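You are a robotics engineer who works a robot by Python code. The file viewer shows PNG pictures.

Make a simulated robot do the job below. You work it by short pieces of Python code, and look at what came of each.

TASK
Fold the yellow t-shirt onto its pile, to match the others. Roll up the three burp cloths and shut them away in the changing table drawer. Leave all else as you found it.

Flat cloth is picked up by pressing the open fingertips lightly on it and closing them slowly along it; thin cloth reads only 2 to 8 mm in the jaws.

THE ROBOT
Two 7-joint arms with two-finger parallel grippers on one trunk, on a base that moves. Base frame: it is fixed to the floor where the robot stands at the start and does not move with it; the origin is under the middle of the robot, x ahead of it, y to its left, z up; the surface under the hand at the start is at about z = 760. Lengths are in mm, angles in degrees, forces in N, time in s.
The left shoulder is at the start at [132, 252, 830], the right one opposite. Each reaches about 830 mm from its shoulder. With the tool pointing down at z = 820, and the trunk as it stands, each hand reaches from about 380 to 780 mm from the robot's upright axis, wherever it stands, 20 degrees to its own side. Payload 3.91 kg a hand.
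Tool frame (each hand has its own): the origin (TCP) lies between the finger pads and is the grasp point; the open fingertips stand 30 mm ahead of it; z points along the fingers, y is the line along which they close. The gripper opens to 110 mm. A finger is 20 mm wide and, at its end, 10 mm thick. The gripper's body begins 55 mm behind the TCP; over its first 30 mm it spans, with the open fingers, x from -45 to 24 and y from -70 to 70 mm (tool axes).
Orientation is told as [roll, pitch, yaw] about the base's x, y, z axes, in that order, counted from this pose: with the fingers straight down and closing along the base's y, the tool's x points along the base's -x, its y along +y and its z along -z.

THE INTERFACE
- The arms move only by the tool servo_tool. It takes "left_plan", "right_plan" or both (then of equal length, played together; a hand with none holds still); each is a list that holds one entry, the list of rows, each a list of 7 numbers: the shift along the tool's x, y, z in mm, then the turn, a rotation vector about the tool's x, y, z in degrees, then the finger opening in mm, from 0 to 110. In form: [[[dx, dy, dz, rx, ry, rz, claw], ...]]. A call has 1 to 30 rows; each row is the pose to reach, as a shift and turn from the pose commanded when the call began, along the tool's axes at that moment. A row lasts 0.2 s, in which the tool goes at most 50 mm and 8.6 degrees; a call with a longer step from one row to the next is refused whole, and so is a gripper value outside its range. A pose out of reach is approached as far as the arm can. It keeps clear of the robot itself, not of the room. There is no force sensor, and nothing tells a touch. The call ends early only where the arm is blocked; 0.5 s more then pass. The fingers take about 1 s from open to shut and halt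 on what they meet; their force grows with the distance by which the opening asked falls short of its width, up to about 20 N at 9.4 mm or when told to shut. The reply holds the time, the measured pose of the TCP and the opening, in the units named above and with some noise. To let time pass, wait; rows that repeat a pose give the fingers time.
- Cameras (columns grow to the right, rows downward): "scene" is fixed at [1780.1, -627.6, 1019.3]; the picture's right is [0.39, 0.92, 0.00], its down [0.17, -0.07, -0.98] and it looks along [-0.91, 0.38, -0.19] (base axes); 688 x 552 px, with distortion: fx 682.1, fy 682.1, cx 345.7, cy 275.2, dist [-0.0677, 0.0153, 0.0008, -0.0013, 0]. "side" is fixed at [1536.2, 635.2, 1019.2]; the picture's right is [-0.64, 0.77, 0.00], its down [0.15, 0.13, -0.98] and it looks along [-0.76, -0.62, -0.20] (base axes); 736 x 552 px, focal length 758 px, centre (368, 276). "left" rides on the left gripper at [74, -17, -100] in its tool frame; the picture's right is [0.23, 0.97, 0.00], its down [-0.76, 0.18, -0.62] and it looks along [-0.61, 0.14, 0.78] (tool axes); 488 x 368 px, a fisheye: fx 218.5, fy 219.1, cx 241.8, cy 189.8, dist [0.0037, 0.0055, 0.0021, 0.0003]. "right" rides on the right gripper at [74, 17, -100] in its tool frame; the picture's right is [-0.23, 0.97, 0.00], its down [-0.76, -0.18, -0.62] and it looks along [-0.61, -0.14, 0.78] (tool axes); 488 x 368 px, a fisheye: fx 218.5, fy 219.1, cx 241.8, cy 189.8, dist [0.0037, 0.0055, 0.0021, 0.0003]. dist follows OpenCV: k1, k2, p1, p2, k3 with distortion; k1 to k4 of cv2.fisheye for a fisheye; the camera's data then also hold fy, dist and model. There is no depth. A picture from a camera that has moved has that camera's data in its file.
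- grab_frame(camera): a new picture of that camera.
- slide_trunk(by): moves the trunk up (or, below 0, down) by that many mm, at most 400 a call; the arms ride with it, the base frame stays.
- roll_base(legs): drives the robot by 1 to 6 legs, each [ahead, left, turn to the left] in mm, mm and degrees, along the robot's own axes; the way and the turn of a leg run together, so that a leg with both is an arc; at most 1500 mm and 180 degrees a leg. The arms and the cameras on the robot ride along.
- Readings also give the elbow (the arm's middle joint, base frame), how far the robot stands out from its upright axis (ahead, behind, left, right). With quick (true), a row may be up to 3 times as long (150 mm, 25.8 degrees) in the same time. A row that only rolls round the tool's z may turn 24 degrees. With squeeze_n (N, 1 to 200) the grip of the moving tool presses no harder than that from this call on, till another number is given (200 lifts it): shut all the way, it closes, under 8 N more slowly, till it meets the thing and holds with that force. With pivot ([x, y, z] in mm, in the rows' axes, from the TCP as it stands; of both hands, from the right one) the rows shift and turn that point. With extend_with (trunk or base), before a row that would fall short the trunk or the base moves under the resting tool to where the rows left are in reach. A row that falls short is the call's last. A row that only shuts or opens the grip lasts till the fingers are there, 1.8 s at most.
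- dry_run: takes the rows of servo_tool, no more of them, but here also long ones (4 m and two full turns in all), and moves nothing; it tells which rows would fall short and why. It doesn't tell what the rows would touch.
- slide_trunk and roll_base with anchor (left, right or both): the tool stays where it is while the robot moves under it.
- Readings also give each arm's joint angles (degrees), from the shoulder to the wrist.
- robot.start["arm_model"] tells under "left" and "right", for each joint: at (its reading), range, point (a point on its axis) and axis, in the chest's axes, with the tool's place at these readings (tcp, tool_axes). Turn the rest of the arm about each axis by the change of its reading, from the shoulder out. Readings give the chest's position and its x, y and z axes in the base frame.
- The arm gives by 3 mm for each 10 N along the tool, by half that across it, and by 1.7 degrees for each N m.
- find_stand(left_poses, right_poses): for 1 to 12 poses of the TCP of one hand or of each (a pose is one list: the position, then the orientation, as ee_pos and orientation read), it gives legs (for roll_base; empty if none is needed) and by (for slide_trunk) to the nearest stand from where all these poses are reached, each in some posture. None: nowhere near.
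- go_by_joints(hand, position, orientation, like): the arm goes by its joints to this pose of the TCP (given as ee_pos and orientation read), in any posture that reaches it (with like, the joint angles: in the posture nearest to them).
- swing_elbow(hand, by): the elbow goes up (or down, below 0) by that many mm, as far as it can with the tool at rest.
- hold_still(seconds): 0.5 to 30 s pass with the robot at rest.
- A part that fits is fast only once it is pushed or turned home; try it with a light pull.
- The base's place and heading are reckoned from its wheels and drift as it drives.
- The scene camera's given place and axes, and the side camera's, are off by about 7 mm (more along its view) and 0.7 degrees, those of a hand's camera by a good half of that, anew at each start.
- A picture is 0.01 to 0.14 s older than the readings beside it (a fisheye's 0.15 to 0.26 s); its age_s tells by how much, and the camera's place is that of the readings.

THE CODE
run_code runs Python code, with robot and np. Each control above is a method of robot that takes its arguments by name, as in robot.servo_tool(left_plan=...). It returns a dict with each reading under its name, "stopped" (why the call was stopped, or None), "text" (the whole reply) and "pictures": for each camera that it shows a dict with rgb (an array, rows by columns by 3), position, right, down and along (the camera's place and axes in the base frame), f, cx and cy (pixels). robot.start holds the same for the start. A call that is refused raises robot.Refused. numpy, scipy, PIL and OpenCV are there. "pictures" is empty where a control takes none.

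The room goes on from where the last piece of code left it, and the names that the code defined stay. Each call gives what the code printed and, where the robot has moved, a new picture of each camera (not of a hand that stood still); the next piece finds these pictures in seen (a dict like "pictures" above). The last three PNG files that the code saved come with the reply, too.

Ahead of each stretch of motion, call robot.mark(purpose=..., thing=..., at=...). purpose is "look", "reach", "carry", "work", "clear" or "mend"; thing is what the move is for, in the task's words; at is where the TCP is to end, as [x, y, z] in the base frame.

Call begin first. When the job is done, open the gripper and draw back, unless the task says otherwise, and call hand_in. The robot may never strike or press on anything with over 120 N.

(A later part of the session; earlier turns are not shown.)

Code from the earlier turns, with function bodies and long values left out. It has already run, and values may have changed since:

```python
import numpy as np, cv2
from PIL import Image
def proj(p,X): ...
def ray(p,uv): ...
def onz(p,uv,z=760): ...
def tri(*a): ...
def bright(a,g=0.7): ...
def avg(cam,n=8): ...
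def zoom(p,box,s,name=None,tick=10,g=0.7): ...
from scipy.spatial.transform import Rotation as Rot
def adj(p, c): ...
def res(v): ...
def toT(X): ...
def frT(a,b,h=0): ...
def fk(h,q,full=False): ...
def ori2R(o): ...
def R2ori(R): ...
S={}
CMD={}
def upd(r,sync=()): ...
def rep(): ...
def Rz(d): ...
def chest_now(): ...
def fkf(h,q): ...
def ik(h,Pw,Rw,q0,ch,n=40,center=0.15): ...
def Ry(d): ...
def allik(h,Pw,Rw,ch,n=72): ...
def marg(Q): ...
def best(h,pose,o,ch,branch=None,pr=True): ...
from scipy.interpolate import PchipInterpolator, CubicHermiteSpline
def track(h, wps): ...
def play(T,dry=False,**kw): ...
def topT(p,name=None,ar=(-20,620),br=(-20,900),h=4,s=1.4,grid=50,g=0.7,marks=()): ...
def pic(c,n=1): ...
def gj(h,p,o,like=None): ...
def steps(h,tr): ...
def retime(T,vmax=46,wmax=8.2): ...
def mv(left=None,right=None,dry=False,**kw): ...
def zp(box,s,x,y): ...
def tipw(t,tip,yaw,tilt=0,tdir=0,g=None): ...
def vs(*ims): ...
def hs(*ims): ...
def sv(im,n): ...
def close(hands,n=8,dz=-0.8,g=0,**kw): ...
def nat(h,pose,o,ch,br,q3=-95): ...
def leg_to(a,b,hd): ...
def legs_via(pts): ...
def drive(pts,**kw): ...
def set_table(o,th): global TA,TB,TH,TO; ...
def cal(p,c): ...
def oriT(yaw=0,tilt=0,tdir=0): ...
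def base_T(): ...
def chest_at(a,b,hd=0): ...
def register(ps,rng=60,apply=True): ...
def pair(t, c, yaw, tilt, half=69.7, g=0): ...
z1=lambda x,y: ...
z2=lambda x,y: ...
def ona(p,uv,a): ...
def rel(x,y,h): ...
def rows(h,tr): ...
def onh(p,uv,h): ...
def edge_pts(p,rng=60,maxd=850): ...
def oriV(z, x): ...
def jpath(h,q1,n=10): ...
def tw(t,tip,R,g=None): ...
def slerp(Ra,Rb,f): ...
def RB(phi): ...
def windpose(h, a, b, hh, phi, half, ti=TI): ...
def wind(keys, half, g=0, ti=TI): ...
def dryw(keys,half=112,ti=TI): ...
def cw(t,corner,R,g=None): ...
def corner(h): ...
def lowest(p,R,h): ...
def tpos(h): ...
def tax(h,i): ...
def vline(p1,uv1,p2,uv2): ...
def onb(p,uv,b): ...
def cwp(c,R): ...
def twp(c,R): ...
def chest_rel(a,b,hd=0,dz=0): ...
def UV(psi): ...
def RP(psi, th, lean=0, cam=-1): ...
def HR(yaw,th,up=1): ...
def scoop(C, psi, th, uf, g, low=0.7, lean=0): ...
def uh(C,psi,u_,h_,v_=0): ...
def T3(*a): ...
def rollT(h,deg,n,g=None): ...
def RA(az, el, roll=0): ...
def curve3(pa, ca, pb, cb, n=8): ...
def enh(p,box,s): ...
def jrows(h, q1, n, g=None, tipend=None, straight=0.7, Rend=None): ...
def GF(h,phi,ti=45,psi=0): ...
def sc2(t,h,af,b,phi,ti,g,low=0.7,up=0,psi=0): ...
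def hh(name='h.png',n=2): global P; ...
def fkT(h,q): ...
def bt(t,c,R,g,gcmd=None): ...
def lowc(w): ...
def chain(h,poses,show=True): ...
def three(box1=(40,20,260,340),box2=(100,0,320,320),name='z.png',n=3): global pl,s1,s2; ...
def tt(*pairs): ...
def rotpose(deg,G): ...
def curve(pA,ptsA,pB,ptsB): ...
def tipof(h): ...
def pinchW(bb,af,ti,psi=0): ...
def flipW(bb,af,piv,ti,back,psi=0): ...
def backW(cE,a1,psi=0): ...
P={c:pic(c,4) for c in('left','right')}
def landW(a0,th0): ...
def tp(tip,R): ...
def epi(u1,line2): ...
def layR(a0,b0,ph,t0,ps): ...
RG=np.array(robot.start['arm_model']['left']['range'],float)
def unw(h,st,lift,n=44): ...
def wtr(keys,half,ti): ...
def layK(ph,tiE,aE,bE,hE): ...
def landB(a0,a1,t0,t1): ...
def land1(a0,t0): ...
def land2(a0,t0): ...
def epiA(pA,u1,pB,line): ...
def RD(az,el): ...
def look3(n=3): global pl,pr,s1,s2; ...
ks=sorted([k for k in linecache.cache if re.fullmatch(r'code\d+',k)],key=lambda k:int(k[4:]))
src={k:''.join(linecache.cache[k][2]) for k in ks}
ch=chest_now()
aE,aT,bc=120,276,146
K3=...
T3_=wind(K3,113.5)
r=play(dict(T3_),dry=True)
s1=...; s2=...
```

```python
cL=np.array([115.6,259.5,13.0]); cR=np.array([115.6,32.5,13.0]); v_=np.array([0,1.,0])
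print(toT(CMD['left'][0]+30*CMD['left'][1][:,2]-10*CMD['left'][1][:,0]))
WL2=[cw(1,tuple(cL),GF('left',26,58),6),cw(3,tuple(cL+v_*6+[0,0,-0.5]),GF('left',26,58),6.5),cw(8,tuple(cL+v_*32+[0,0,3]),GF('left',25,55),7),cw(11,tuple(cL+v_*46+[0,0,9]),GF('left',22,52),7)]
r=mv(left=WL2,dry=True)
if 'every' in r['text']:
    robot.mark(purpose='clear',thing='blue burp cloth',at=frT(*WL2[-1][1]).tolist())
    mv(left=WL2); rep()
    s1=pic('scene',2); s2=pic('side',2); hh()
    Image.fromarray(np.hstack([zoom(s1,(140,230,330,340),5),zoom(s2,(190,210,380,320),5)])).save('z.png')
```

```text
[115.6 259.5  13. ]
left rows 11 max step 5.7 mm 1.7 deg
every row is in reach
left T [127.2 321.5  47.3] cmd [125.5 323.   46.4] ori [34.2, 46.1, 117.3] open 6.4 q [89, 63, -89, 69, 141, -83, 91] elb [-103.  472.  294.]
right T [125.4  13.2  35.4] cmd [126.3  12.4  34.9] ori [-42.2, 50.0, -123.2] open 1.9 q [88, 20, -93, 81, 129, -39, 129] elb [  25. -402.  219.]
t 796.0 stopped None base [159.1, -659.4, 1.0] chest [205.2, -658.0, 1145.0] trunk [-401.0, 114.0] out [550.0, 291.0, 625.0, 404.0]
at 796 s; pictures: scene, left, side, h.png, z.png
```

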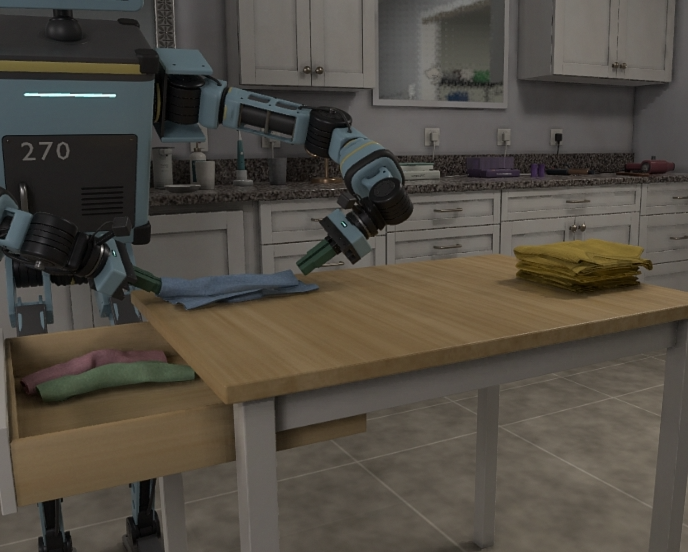

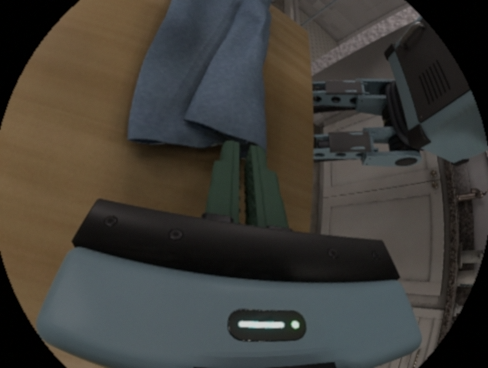

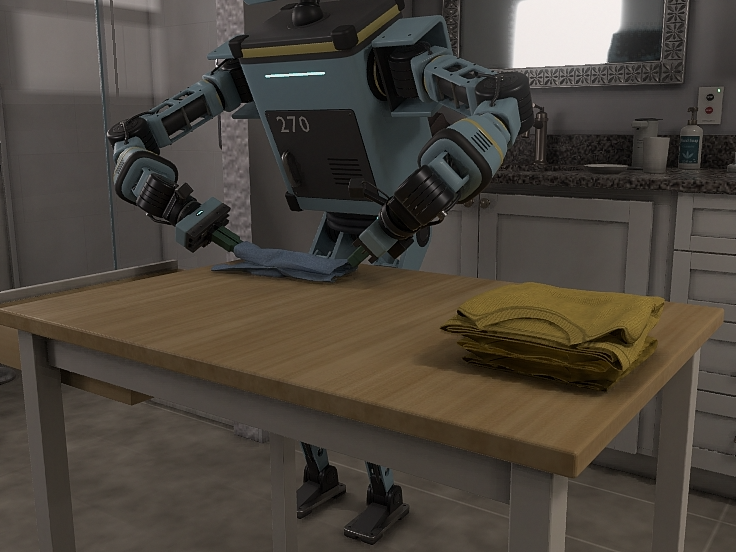

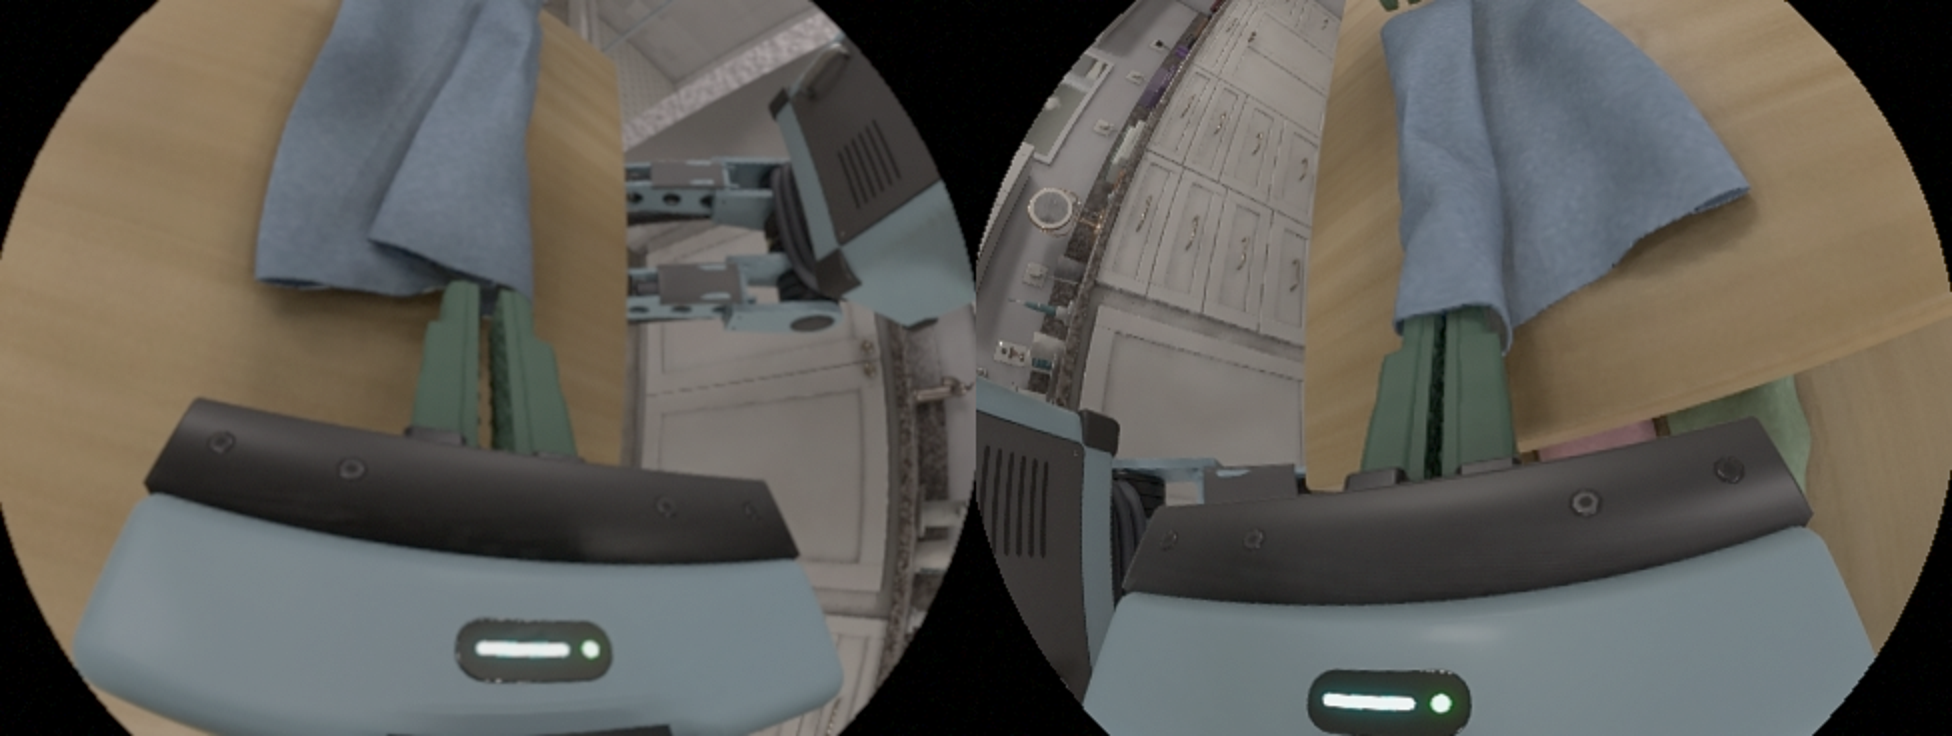

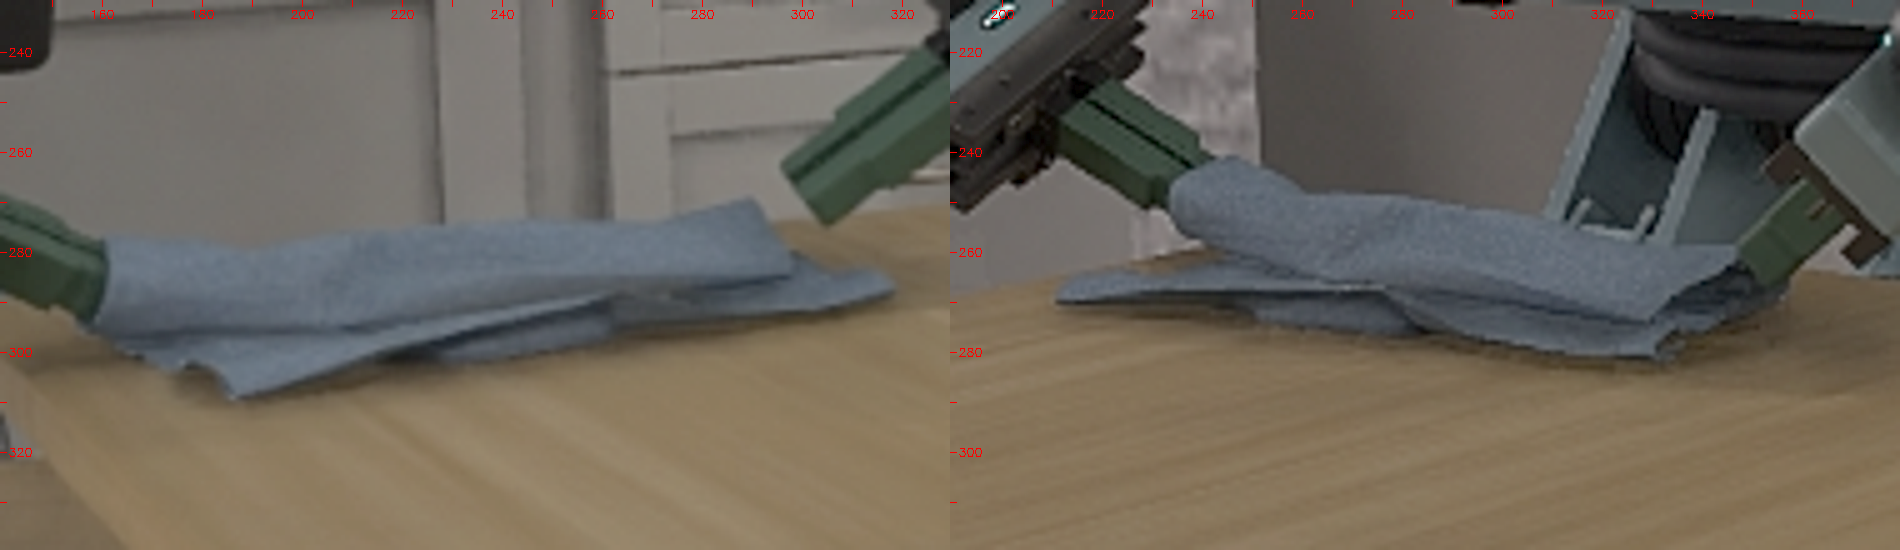

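```python
WR2=[cw(1,tuple(cR+[0,0,-1]),GF('right',26,58),6),cw(3,tuple(cR-v_*6+[0,0,-1]),GF('right',26,58),6.5),cw(7,tuple(cR-v_*28+[0,0,2]),GF('right',25,56),7),cw(10,tuple(cR-v_*40+[0,0,16]),GF('right',20,54),10),tw(17,(128,-12,120),GF('right',0,50),24)]
WL2=[tw(9,(128,312,90),GF('left',8,48),16),tw(17,(135,315,150),GF('left',-6,44),30)]
r=mv(left=WL2,right=WR2,dry=True)
if 'every' in r['text']:
    robot.mark(purpose='clear',thing='blue burp cloth',at=frT(*WR2[-1][1]).tolist())
    mv(left=WL2,right=WR2); rep()
    s1=pic('scene',3); s2=pic('side',3); hh(n=3)
    a=np.hstack([zoom(s1,(140,230,330,340),5),zoom(s2,(190,210,380,320),5)])
    c=np.hstack([topT(P[c],ar=(20,280),br=(-30,350),s=2.5,h=10,grid=25) for c in('left','right')])
    Image.fromarray(np.vstack([a,c])).save('z.png')
```

```text
left rows 17 max step 9.5 mm 2.1 deg
right rows 17 max step 15.8 mm 3.5 deg
every row is in reach
left T [135.2 332.  174. ] cmd [132.7 335.8 171.5] ori [-7.1, 43.4, 86.1] open 30.4 q [97, 81, -79, 95, 130, -71, 92] elb [-179.  511.  355.]
right T [126.7 -34.3 140.4] cmd [128.  -35.  139.3] ori [0.5, 49.9, -88.5] open 26.3 q [115, 30, -108, 108, 102, -24, 154] elb [  40. -460.  358.]
t 800.2 stopped None base [159.1, -659.4, 1.0] chest [205.2, -658.1, 1144.6] trunk [-401.0, 114.0] out [512.0, 291.0, 638.0, 464.0]
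at 800 s; pictures: scene, right, left, side, h.png, z.png
```

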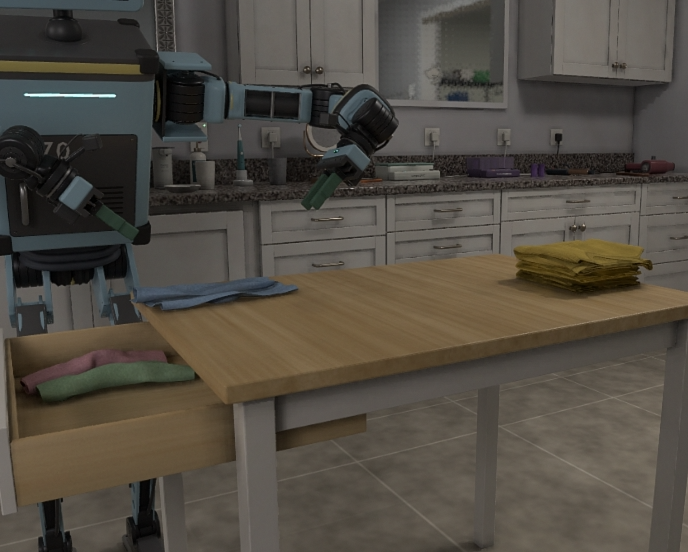

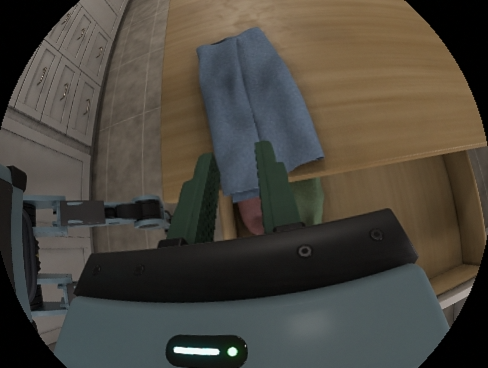

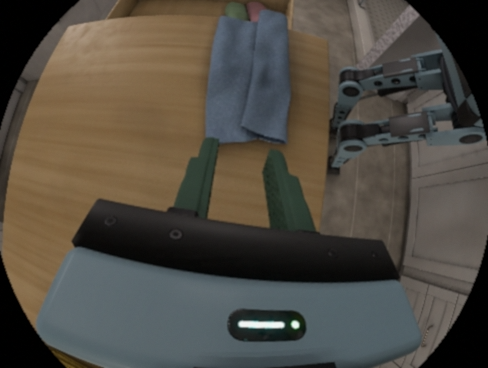

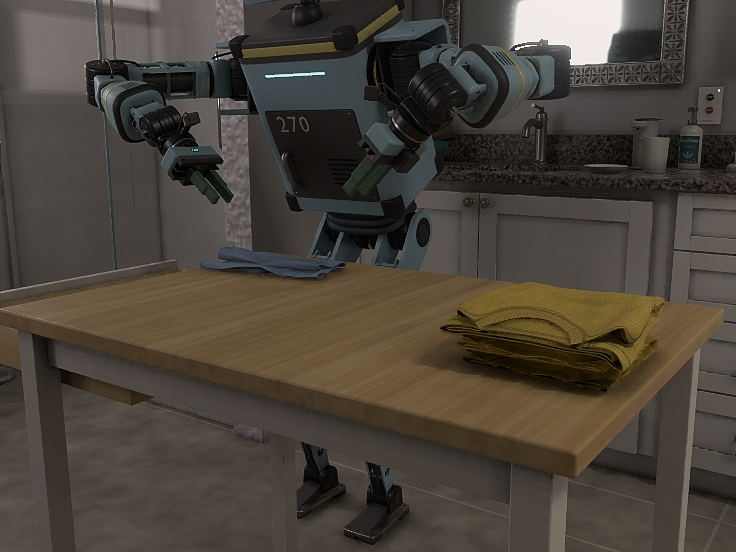

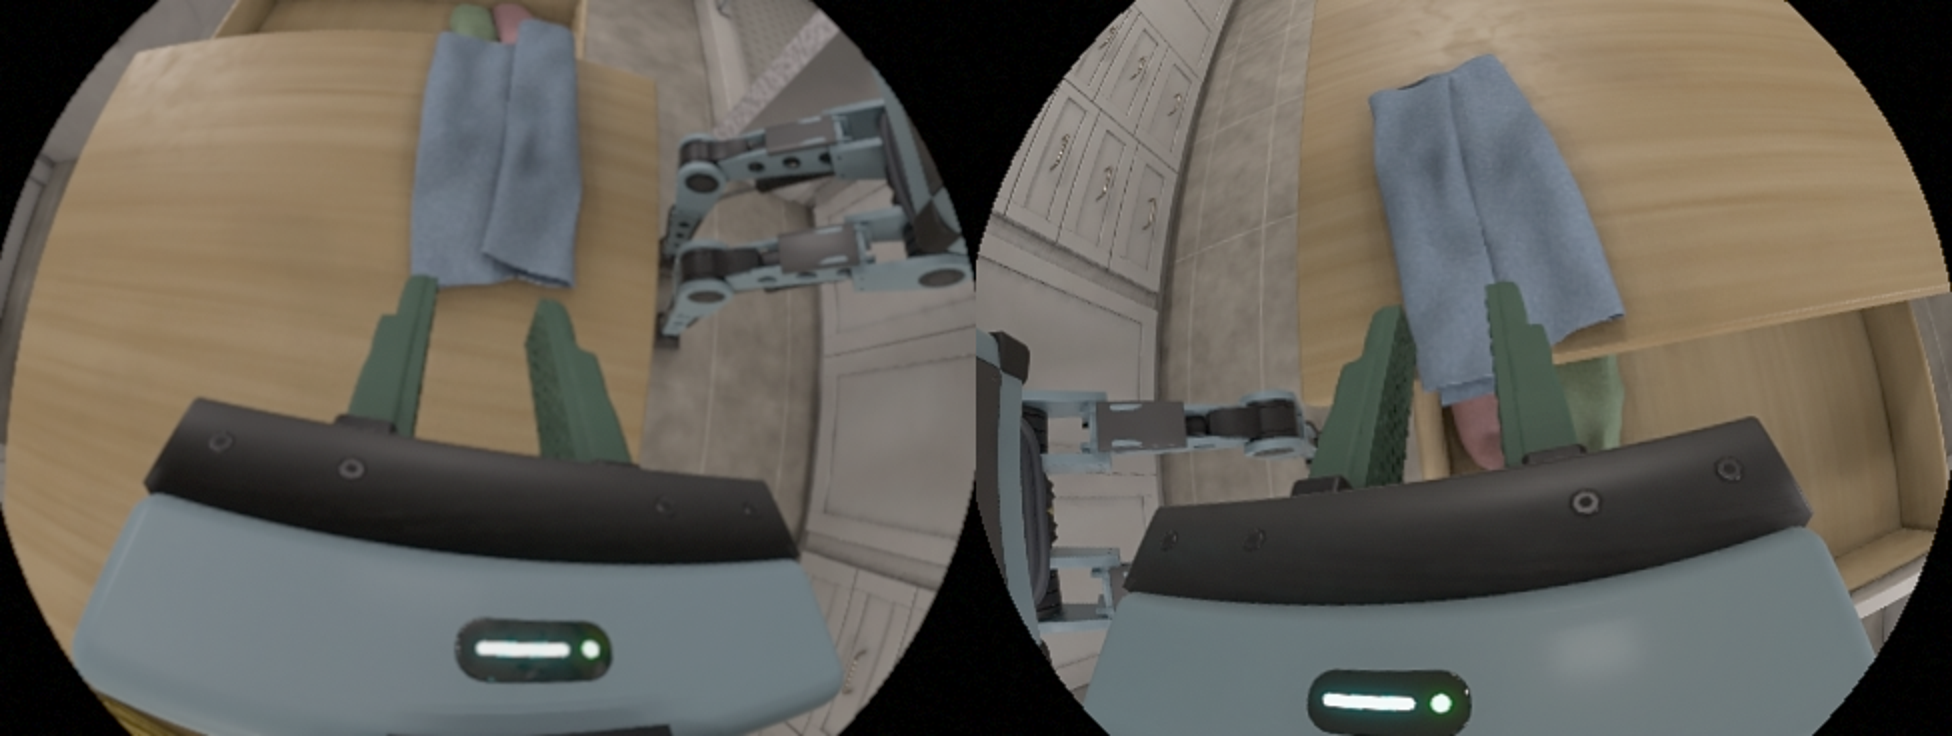

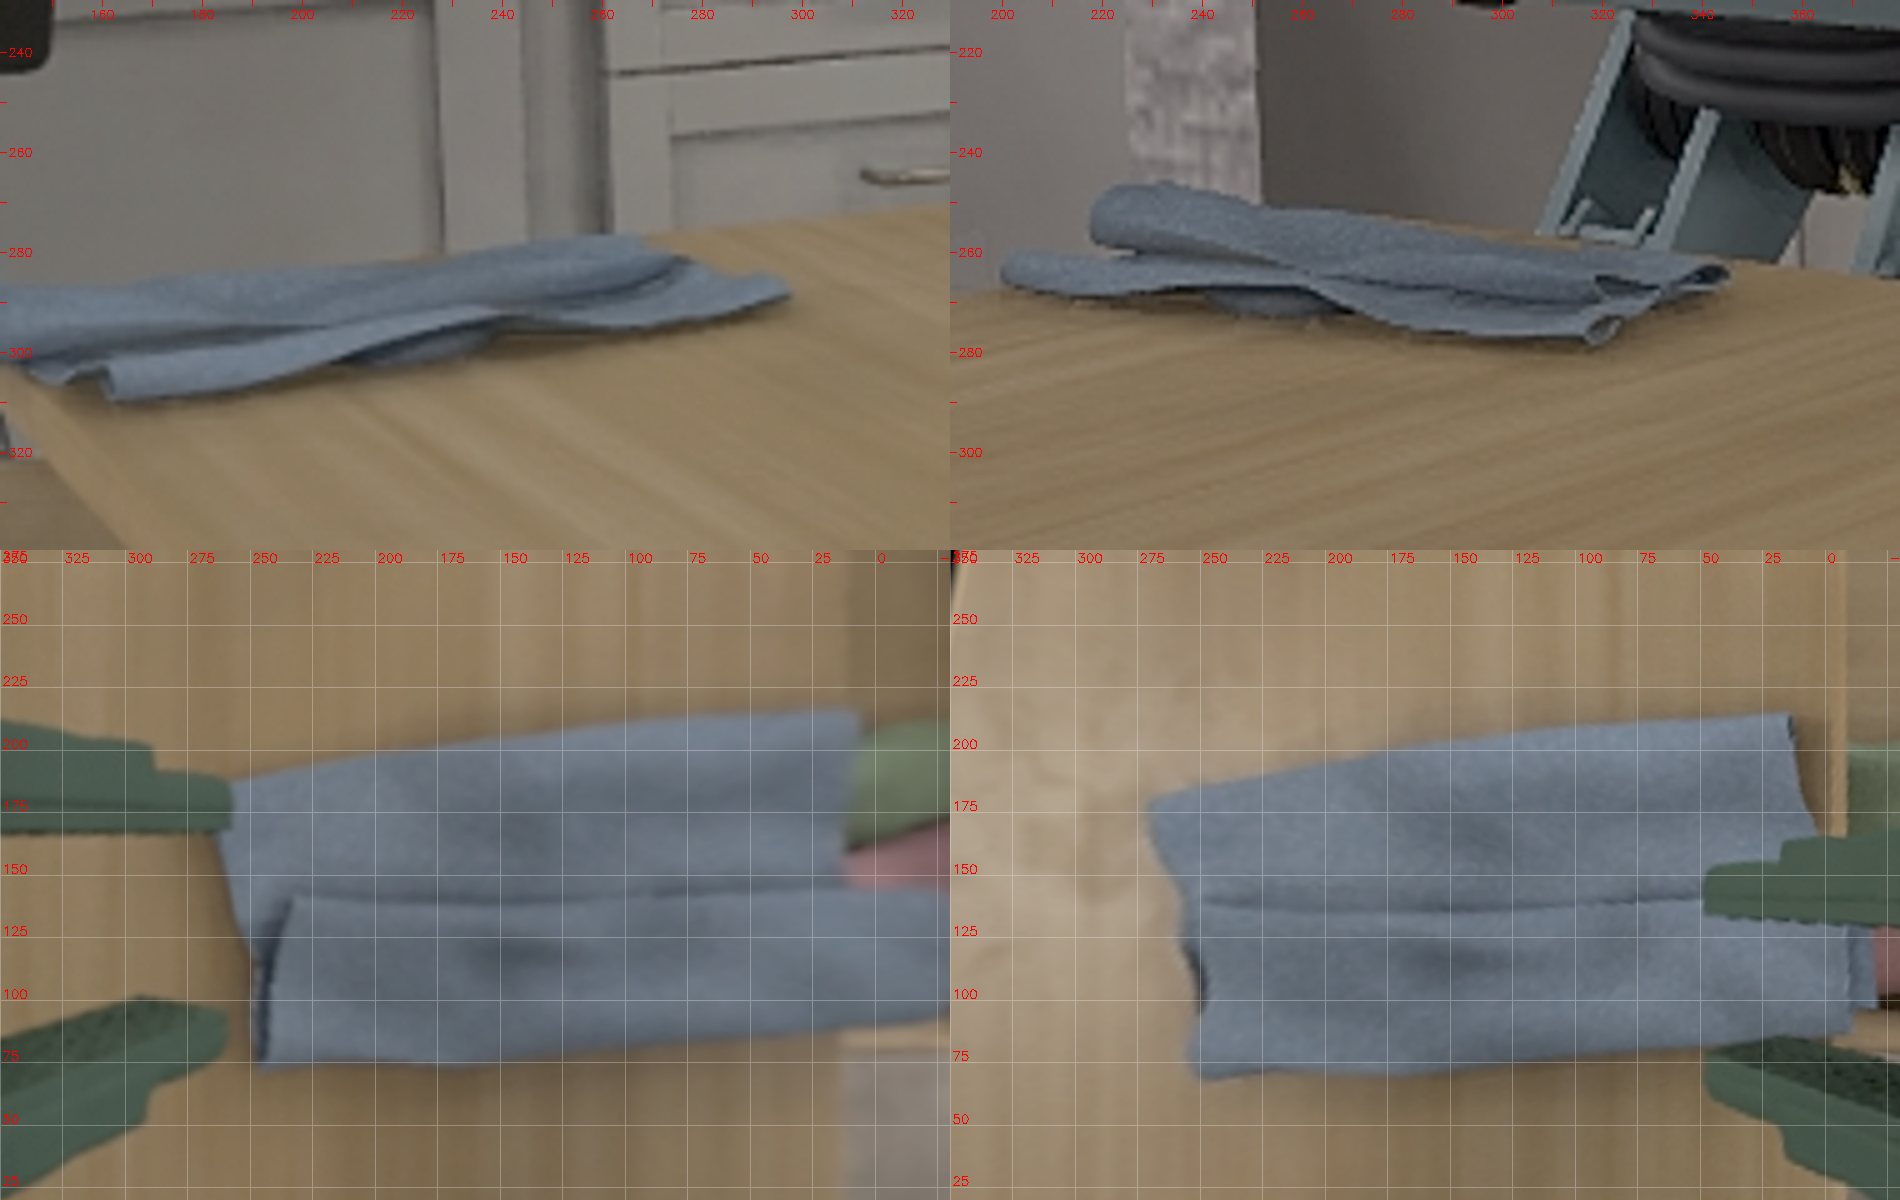

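```python
ch=chest_now(); tipE={'left':(108,272,78),'right':(116,-32,76)}; RU={h:GF(h,0,48,0) for h in tipE}
def unw(h,st,lift,n=44,g=None):
    q0=np.array(S[h+'_joint angles']); q1=nat(h,tw(0,tipE[h],RU[h])[1],RU[h],ch,'+',{'left':-55,'right':-90}[h])
    T0=jrows(h,q1[0],n,g=g or {'left':86,'right':74}[h],tipend=tipE[h],straight=st,Rend=RU[h]); f=np.arange(1,n+1)/n
    return [(p+np.array([0,0,lift*np.sin(np.pi*x**1.3)]),R,g) for (p,R,g),x in zip(T0,f)]
for h in('left','right'):
    print(h,nat(h,tw(0,tipE[h],RU[h])[1],RU[h],ch,'+',{'left':-55,'right':-90}[h]))
    for st,lift in((0.6,10),(0.4,10),(0.25,0),(0.1,0),(0,0)):
        T=unw(h,st,lift)
        ex=[(T[-1][0],GF(h,p_,52),0) for p_ in(40,80,120)]
        tr=[T[i] for i in np.linspace(0,43,27).round().astype(int)]+ex
        X=np.array([toT(p) for p,R,g in T])
        r=robot.dry_run(**{h+'_plan':[rows(h,tr)]}); print(h,st,lift,r['text'][:160],'| low',min(lowest(p,R,h)[0][2] for p,R,g in T),X.min(0).round(),X.max(0).round())
```

```text
left ([65, 76, -55, 97, -53, 67, -88], 46)
left 0.6 10 left hand would fall short: row 22, 23, 24, 25, 26, 27, 28, 29, 30 (row 22: joint 3, 5 at its end (1 is at the shoulder); short by 13.0 mm and 16.0 degrees; the | low 71.0 [108. 291.  98.] [176. 355. 172.]
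left 0.4 10 left hand would fall short: row 22, 23, 24, 25, 26, 27, 28, 29, 30 (row 22: joint 3, 5 at its end (1 is at the shoulder); short by 18.0 mm and 15.0 degrees; the | low 71.0 [108. 285.  98.] [217. 380. 197.]
left 0.25 0 left hand would fall short: row 22, 23, 24, 25, 26, 27, 28, 29, 30 (row 22: joint 3, 5 at its end (1 is at the shoulder); short by 16.0 mm and 11.0 degrees; the | low 71.0 [108. 281.  98.] [247. 398. 207.]
left 0.1 0 left hand would fall short: row 30 (row 30: joint 6 at its end (1 is at the shoulder); short by 0.0 mm and 40.0 degrees; the last pose is in reach with the trun | low 71.0 [108. 276.  98.] [278. 417. 226.]
left 0 0 left hand would fall short: row 30 (row 30: joint 6 at its end (1 is at the shoulder); short by 0.0 mm and 40.0 degrees; the last pose is in reach with the trun | low 71.0 [108. 273.  98.] [298. 429. 239.]
right ([94, 35, -89, 108, -93, 39, -25], 35)
right 0.6 10 right hand would fall short: row 30 (row 30: joint 5, 7 at its end (1 is at the shoulder); short by 1.0 mm and 11.0 degrees; another posture of the arm reaches  | low 69.0 [110. -54.  96.] [139. -29. 157.]
right 0.4 10 right hand would fall short: row 30 (row 30: joint 5, 7 at its end (1 is at the shoulder); short by 1.0 mm and 11.0 degrees; another posture of the arm reaches  | low 69.0 [103. -54.  96.] [149. -19. 179.]
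right 0.25 0 right hand would fall short: row 30 (row 30: joint 5, 7 at its end (1 is at the shoulder); short by 1.0 mm and 11.0 degrees; another posture of the arm reaches  | low 69.0 [ 99. -54.  96.] [157. -10. 187.]
right 0.1 0 right hand would fall short: row 30 (row 30: joint 5, 7 at its end (1 is at the shoulder); short by 1.0 mm and 11.0 degrees; another posture of the arm reaches  | low 69.0 [ 94. -54.  96.] [165.  -2. 204.]
right 0 0 right hand would fall short: row 30 (row 30: joint 5, 7 at its end (1 is at the shoulder); short by 1.0 mm and 11.0 degrees; another posture of the arm reaches  | low 69.0 [ 91. -54.  96.] [170.   3. 215.]
at 800 s; pictures: scene, side
```

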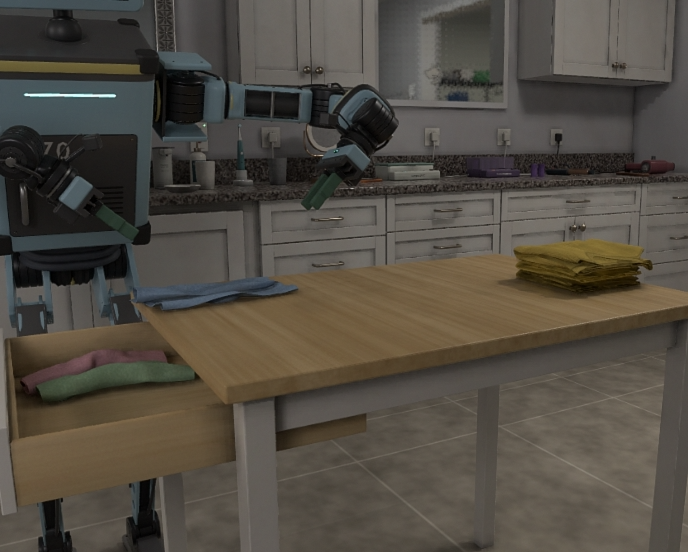

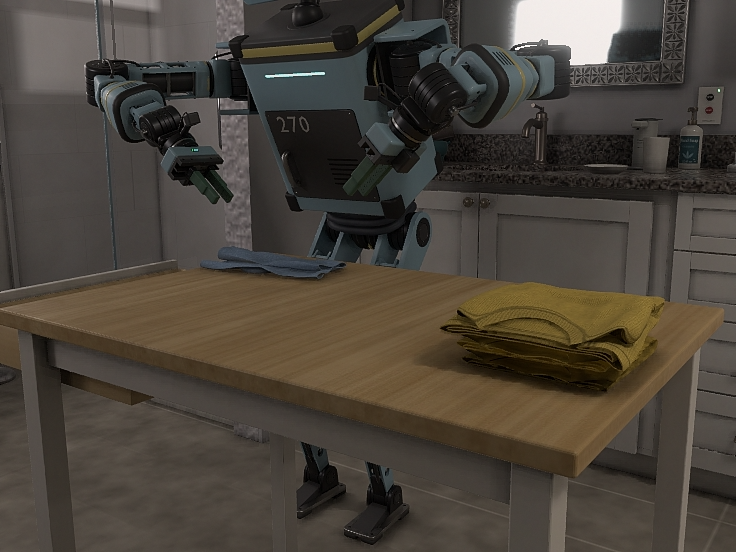

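```python
def unw2(h,st,lift,amp,q3,n=44,g=74,fc=0.45,wd=0.16):
    q0=np.array(S[h+'_joint angles'],float); q1=np.array(nat(h,tw(0,tipE[h],RU[h])[1],RU[h],ch,'+',q3)[0],float); P0,Rc,g0=CMD[h]
    f=np.arange(0,n+1)/n; f=f-np.sin(2*np.pi*f)/(2*np.pi)*0.3; Ps=[];Rs=[]
    j6=PchipInterpolator([0,fc-wd,fc,fc+wd,1],[q0[5],-amp,0,amp,q1[5]])
    u=PchipInterpolator([0,fc-wd,fc+wd,1],[0,fc-0.04,fc+0.04,1])
    for x in f:
        q=q0+(q1-q0)*x; q[5]=j6(x); q[[4,6]]=(q0+(q1-q0)*u(x))[[4,6]]
        P_,M,_,_=fkf(h,q); Rs.append(ch[1]@M); Ps.append(ch[0]+ch[1]@(P_+30*M[:,2]))
    t0=P0+30*Rc[:,2]; t1=frT(*tipE[h]); e0=Rot.from_matrix(Rc@Rs[0].T).as_rotvec(); e1=Rot.from_matrix(RU[h]@Rs[-1].T).as_rotvec(); out=[]
    for x,p,R in list(zip(f,Ps,Rs))[1:]:
        R=Rot.from_rotvec(e0*(1-x)+e1*x).as_matrix()@R; dev=p-(Ps[0]+(Ps[-1]-Ps[0])*x); tp_=t0+(t1-t0)*x+(1-st)*dev+np.array([0,0,lift*np.sin(np.pi*x**1.3)])
        out.append((tp_-30*R[:,2],R,g0+(g-g0)*x))
    return out
h='right'
def tst(h,T):
    ex=[(T[-1][0],GF(h,p_,52),0) for p_ in(40,80,120)]
    tr=[T[i] for i in np.linspace(0,len(T)-1,27).round().astype(int)]+ex
    X=np.array([toT(p) for p,R,g in T]); r=robot.dry_run(**{h+'_plan':[rows(h,tr)]})
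    return r['text'][:130],'low',min(lowest(p,R,h)[0][2] for p,R,g in T),X.min(0).round().tolist(),X.max(0).round().tolist()
for q3 in(-90,-108):
  for amp in(14,22):
    for fc in(0.3,0.5):
      for st in(0.3,0):
        print(q3,amp,fc,st,tst(h,unw2(h,st,0,amp,q3,fc=fc)))
```

```text
-90 14 0.3 0.3 ('right hand would fall short: row 30 (row 30: joint 5, 7 at its end (1 is at the shoulder); short by 1.0 mm and 11.0 degrees; anoth', 'low', np.float64(69.0), [78.0, -54.0, 96.0], [161.0, -11.0, 204.0])
-90 14 0.3 0 ('right hand would fall short: row 30 (row 30: joint 5, 7 at its end (1 is at the shoulder); short by 1.0 mm and 11.0 degrees; anoth', 'low', np.float64(69.0), [56.0, -54.0, 96.0], [179.0, 6.0, 251.0])
-90 14 0.5 0.3 ('right hand would fall short: row 30 (row 30: joint 5, 7 at its end (1 is at the shoulder); short by 1.0 mm and 11.0 degrees; anoth', 'low', np.float64(69.0), [90.0, -54.0, 96.0], [176.0, -14.0, 181.0])
-90 14 0.5 0 ('right hand would fall short: row 30 (row 30: joint 5, 7 at its end (1 is at the shoulder); short by 1.0 mm and 11.0 degrees; anoth', 'low', np.float64(69.0), [76.0, -54.0, 96.0], [203.0, 3.0, 218.0])
-90 22 0.3 0.3 ('right hand would fall short: row 30 (row 30: joint 5, 7 at its end (1 is at the shoulder); short by 1.0 mm and 11.0 degrees; anoth', 'low', np.float64(69.0), [71.0, -54.0, 96.0], [167.0, -10.0, 215.0])
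-90 22 0.3 0 ('right hand would fall short: row 30 (row 30: joint 5, 7 at its end (1 is at the shoulder); short by 1.0 mm and 11.0 degrees; anoth', 'low', np.float64(69.0), [46.0, -54.0, 96.0], [188.0, 7.0, 267.0])
-90 22 0.5 0.3 ('right hand would fall short: row 30 (row 30: joint 5, 7 at its end (1 is at the shoulder); short by 1.0 mm and 11.0 degrees; anoth', 'low', np.float64(69.0), [78.0, -54.0, 96.0], [186.0, -13.0, 186.0])
-90 22 0.5 0 ('right hand would fall short: row 30 (row 30: joint 5, 7 at its end (1 is at the shoulder); short by 1.0 mm and 11.0 degrees; anoth', 'low', np.float64(69.0), [57.0, -54.0, 96.0], [219.0, 4.0, 226.0])
-108 14 0.3 0.3 ('right hand would fall short: row 30 (row 30: joint 5, 7 at its end (1 is at the shoulder); short by 1.0 mm and 11.0 degrees; anoth', 'low', np.float64(69.0), [90.0, -54.0, 96.0], [160.0, -14.0, 186.0])
-108 14 0.3 0 ('right hand would fall short: row 30 (row 30: joint 5, 7 at its end (1 is at the shoulder); short by 1.0 mm and 11.0 degrees; anoth', 'low', np.float64(69.0), [75.0, -54.0, 96.0], [178.0, 2.0, 221.0])
-108 14 0.5 0.3 ('right hand would fall short: row 30 (row 30: joint 5, 7 at its end (1 is at the shoulder); short by 1.0 mm and 11.0 degrees; anoth', 'low', np.float64(69.0), [94.0, -54.0, 96.0], [175.0, -19.0, 163.0])
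-108 14 0.5 0 ('right hand would fall short: row 30 (row 30: joint 5, 7 at its end (1 is at the shoulder); short by 1.0 mm and 11.0 degrees; anoth', 'low', np.float64(69.0), [82.0, -54.0, 96.0], [201.0, -5.0, 190.0])
-108 22 0.3 0.3 ('right hand would fall short: row 30 (row 30: joint 5, 7 at its end (1 is at the shoulder); short by 1.0 mm and 11.0 degrees; anoth', 'low', np.float64(69.0), [88.0, -54.0, 96.0], [166.0, -12.0, 199.0])
-108 22 0.3 0 ('right hand would fall short: row 30 (row 30: joint 5, 7 at its end (1 is at the shoulder); short by 1.0 mm and 11.0 degrees; anoth', 'low', np.float64(69.0), [71.0, -54.0, 96.0], [187.0, 4.0, 241.0])
-108 22 0.5 0.3 ('right hand would fall short: row 30 (row 30: joint 5, 7 at its end (1 is at the shoulder); short by 1.0 mm and 11.0 degrees; anoth', 'low', np.float64(69.0), [89.0, -54.0, 96.0], [185.0, -18.0, 169.0])
-108 22 0.5 0 ('right hand would fall short: row 30 (row 30: joint 5, 7 at its end (1 is at the shoulder); short by 1.0 mm and 11.0 degrees; anoth', 'low', np.float64(69.0), [74.0, -54.0, 96.0], [217.0, -3.0, 199.0])
at 800 s; pictures: scene, side
```

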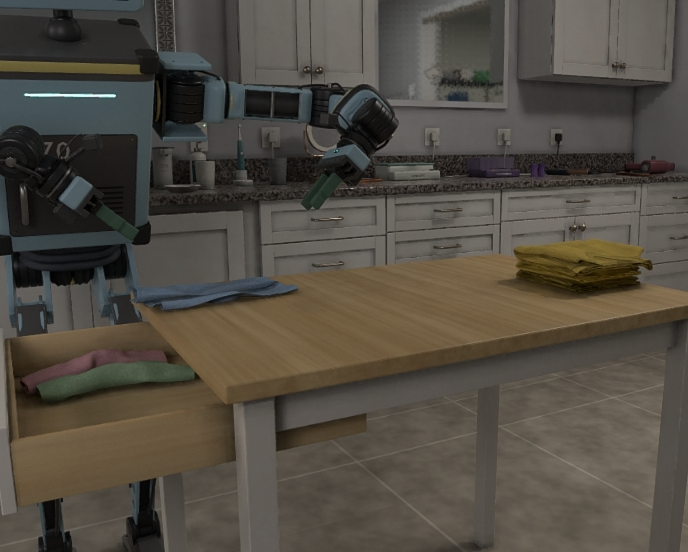

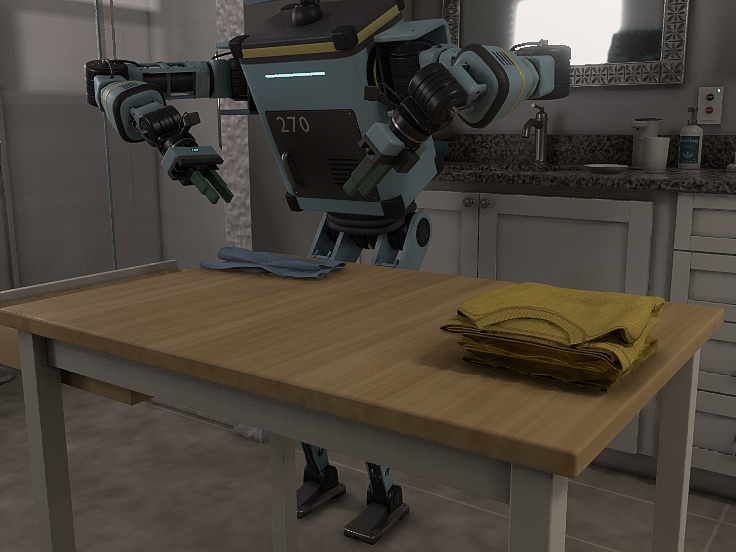

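```python
def tst(h,T):
    tr=[T[i] for i in np.linspace(0,len(T)-1,30).round().astype(int)]
    X=np.array([toT(p) for p,R,g in T]); r=robot.dry_run(**{h+'_plan':[rows(h,tr)]})
    return r['text'][:60],'low',min(lowest(p,R,h)[0][2] for p,R,g in T),X.min(0).round().tolist(),X.max(0).round().tolist(),round(np.linalg.norm(np.diff(X,axis=0),axis=1).sum())
h='left'
for q3 in(-55,-75):
  for amp in(25,):
    for fc in(0.35,0.5,0.65):
      for st in(0.6,0.35,0.15):
        print(q3,amp,fc,st,tst(h,unw2(h,st,0,amp,q3,fc=fc,g=86)))
print(tst('left',unw('left',0.15,0)),tst('left',unw('left',0.1,0)))
print(tst('right',unw('right',0.5,10)))
```

```text
-55 25 0.35 0.6 ('left hand would fall short: row 26, 27, 28, 29, 30 (row 26: ', 'low', np.float64(56.0), [108.0, 285.0, 98.0], [179.0, 361.0, 186.0], 218)
-55 25 0.35 0.35 ('left hand would fall short: row 14, 15, 16, 26, 27, 28, 29, ', 'low', np.float64(71.0), [108.0, 272.0, 98.0], [229.0, 392.0, 240.0], 406)
-55 25 0.35 0.15 ('every row is in reach', 'low', np.float64(71.0), [108.0, 261.0, 98.0], [270.0, 416.0, 285.0], 560)
-55 25 0.5 0.6 ('left hand would fall short: row 26, 27, 28, 29, 30 (row 26: ', 'low', np.float64(71.0), [108.0, 286.0, 98.0], [176.0, 370.0, 167.0], 217)
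-55 25 0.5 0.35 ('left hand would fall short: row 26, 27, 28, 29, 30 (row 26: ', 'low', np.float64(71.0), [108.0, 275.0, 98.0], [227.0, 412.0, 210.0], 404)
-55 25 0.5 0.15 ('every row is in reach', 'low', np.float64(71.0), [108.0, 265.0, 98.0], [268.0, 446.0, 245.0], 557)
-55 25 0.65 0.6 ('left hand would fall short: row 27, 28, 29, 30 (row 27: join', 'low', np.float64(71.0), [108.0, 288.0, 98.0], [175.0, 379.0, 167.0], 219)
-55 25 0.65 0.35 ('left hand would fall short: row 27, 28, 29, 30 (row 27: join', 'low', np.float64(71.0), [108.0, 280.0, 98.0], [227.0, 433.0, 178.0], 411)
-55 25 0.65 0.15 ('every row is in reach', 'low', np.float64(71.0), [108.0, 273.0, 98.0], [269.0, 476.0, 203.0], 568)
-75 25 0.35 0.6 ('left hand would fall short: row 26, 27, 28, 29, 30 (row 26: ', 'low', np.float64(58.0), [108.0, 286.0, 98.0], [177.0, 361.0, 184.0], 212)
-75 25 0.35 0.35 ('left hand would fall short: row 15, 16, 25, 26, 27, 28, 29, ', 'low', np.float64(71.0), [108.0, 273.0, 98.0], [227.0, 392.0, 235.0], 395)
-75 25 0.35 0.15 ('every row is in reach', 'low', np.float64(71.0), [108.0, 263.0, 98.0], [267.0, 416.0, 278.0], 545)
-75 25 0.5 0.6 ('left hand would fall short: row 26, 27, 28, 29, 30 (row 26: ', 'low', np.float64(71.0), [108.0, 287.0, 98.0], [174.0, 370.0, 167.0], 211)
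-75 25 0.5 0.35 ('left hand would fall short: row 26, 27, 28, 29, 30 (row 26: ', 'low', np.float64(71.0), [108.0, 276.0, 98.0], [224.0, 413.0, 205.0], 393)
-75 25 0.5 0.15 ('every row is in reach', 'low', np.float64(71.0), [108.0, 268.0, 98.0], [264.0, 446.0, 238.0], 542)
-75 25 0.65 0.6 ('left hand would fall short: row 27, 28, 29, 30 (row 27: join', 'low', np.float64(71.0), [108.0, 289.0, 98.0], [173.0, 380.0, 167.0], 214)
-75 25 0.65 0.35 ('left hand would fall short: row 27, 28, 29, 30 (row 27: join', 'low', np.float64(71.0), [108.0, 281.0, 98.0], [223.0, 433.0, 173.0], 401)
-75 25 0.65 0.15 ('every row is in reach', 'low', np.float64(71.0), [108.0, 275.0, 98.0], [264.0, 477.0, 196.0], 554)
('every row is in reach', 'low', np.float64(71.0), [108.0, 278.0, 98.0], [268.0, 411.0, 220.0], 462) ('every row is in reach', 'low', np.float64(71.0), [108.0, 276.0, 98.0], [278.0, 417.0, 226.0], 494)
('every row is in reach', 'low', np.float64(69.0), [107.0, -54.0, 96.0], [144.0, -24.0, 168.0], 136)
at 800 s; pictures: scene, side
```

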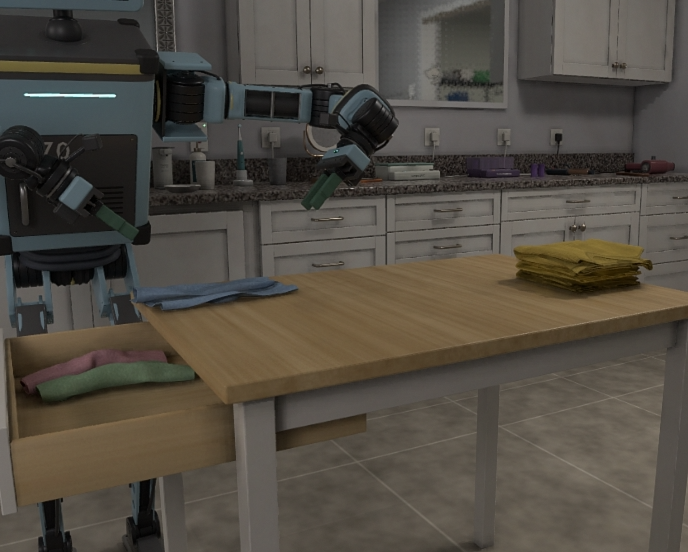

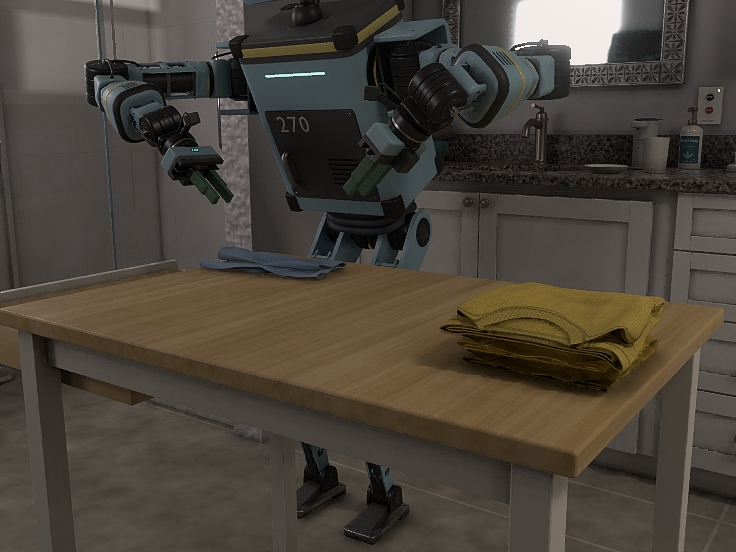

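```python
TUr=retime({'left':unw('left',0.11,0),'right':unw('right',0.4,12)}); r=play(dict(TUr),dry=True)
if 'every row' in r['text']:
    robot.mark(purpose='reach',thing='blue burp cloth',at=TUr['left'][-1][0].tolist())
    play(TUr); rep(); hh(n=3)
    c=topT(P['left'],ar=(20,260),br=(60,320),h=9,s=3.6,grid=25); d=topT(P['right'],ar=(20,260),br=(-60,200),h=9,s=3.6,grid=25)
    Image.fromarray(np.hstack([c,d])).save('z.png')
```

```text
left rows 50 max step 13.2 mm 8.0 deg
right rows 50 max step 5.2 mm 8.0 deg
every row is in reach
left T [108.3 292.1  98.3] cmd [108.  294.3  98.1] ori [1.1, 47.5, 91.8] open 86.2 q [42, 65, -20, 97, -68, 80, -80] elb [-191.  486.  243.]
right T [115.5 -53.   96.5] cmd [116.  -54.3  96.1] ori [0.0, 48.0, -88.7] open 73.4 q [99, 34, -95, 108, -91, 35, -25] elb [  16. -480.  284.]
t 811.4 stopped None base [159.1, -659.4, 1.0] chest [205.2, -658.0, 1145.0] trunk [-401.0, 114.0] out [495.0, 291.0, 622.0, 479.0]
at 811 s; pictures: scene, right, left, side, h.png, z.png
```

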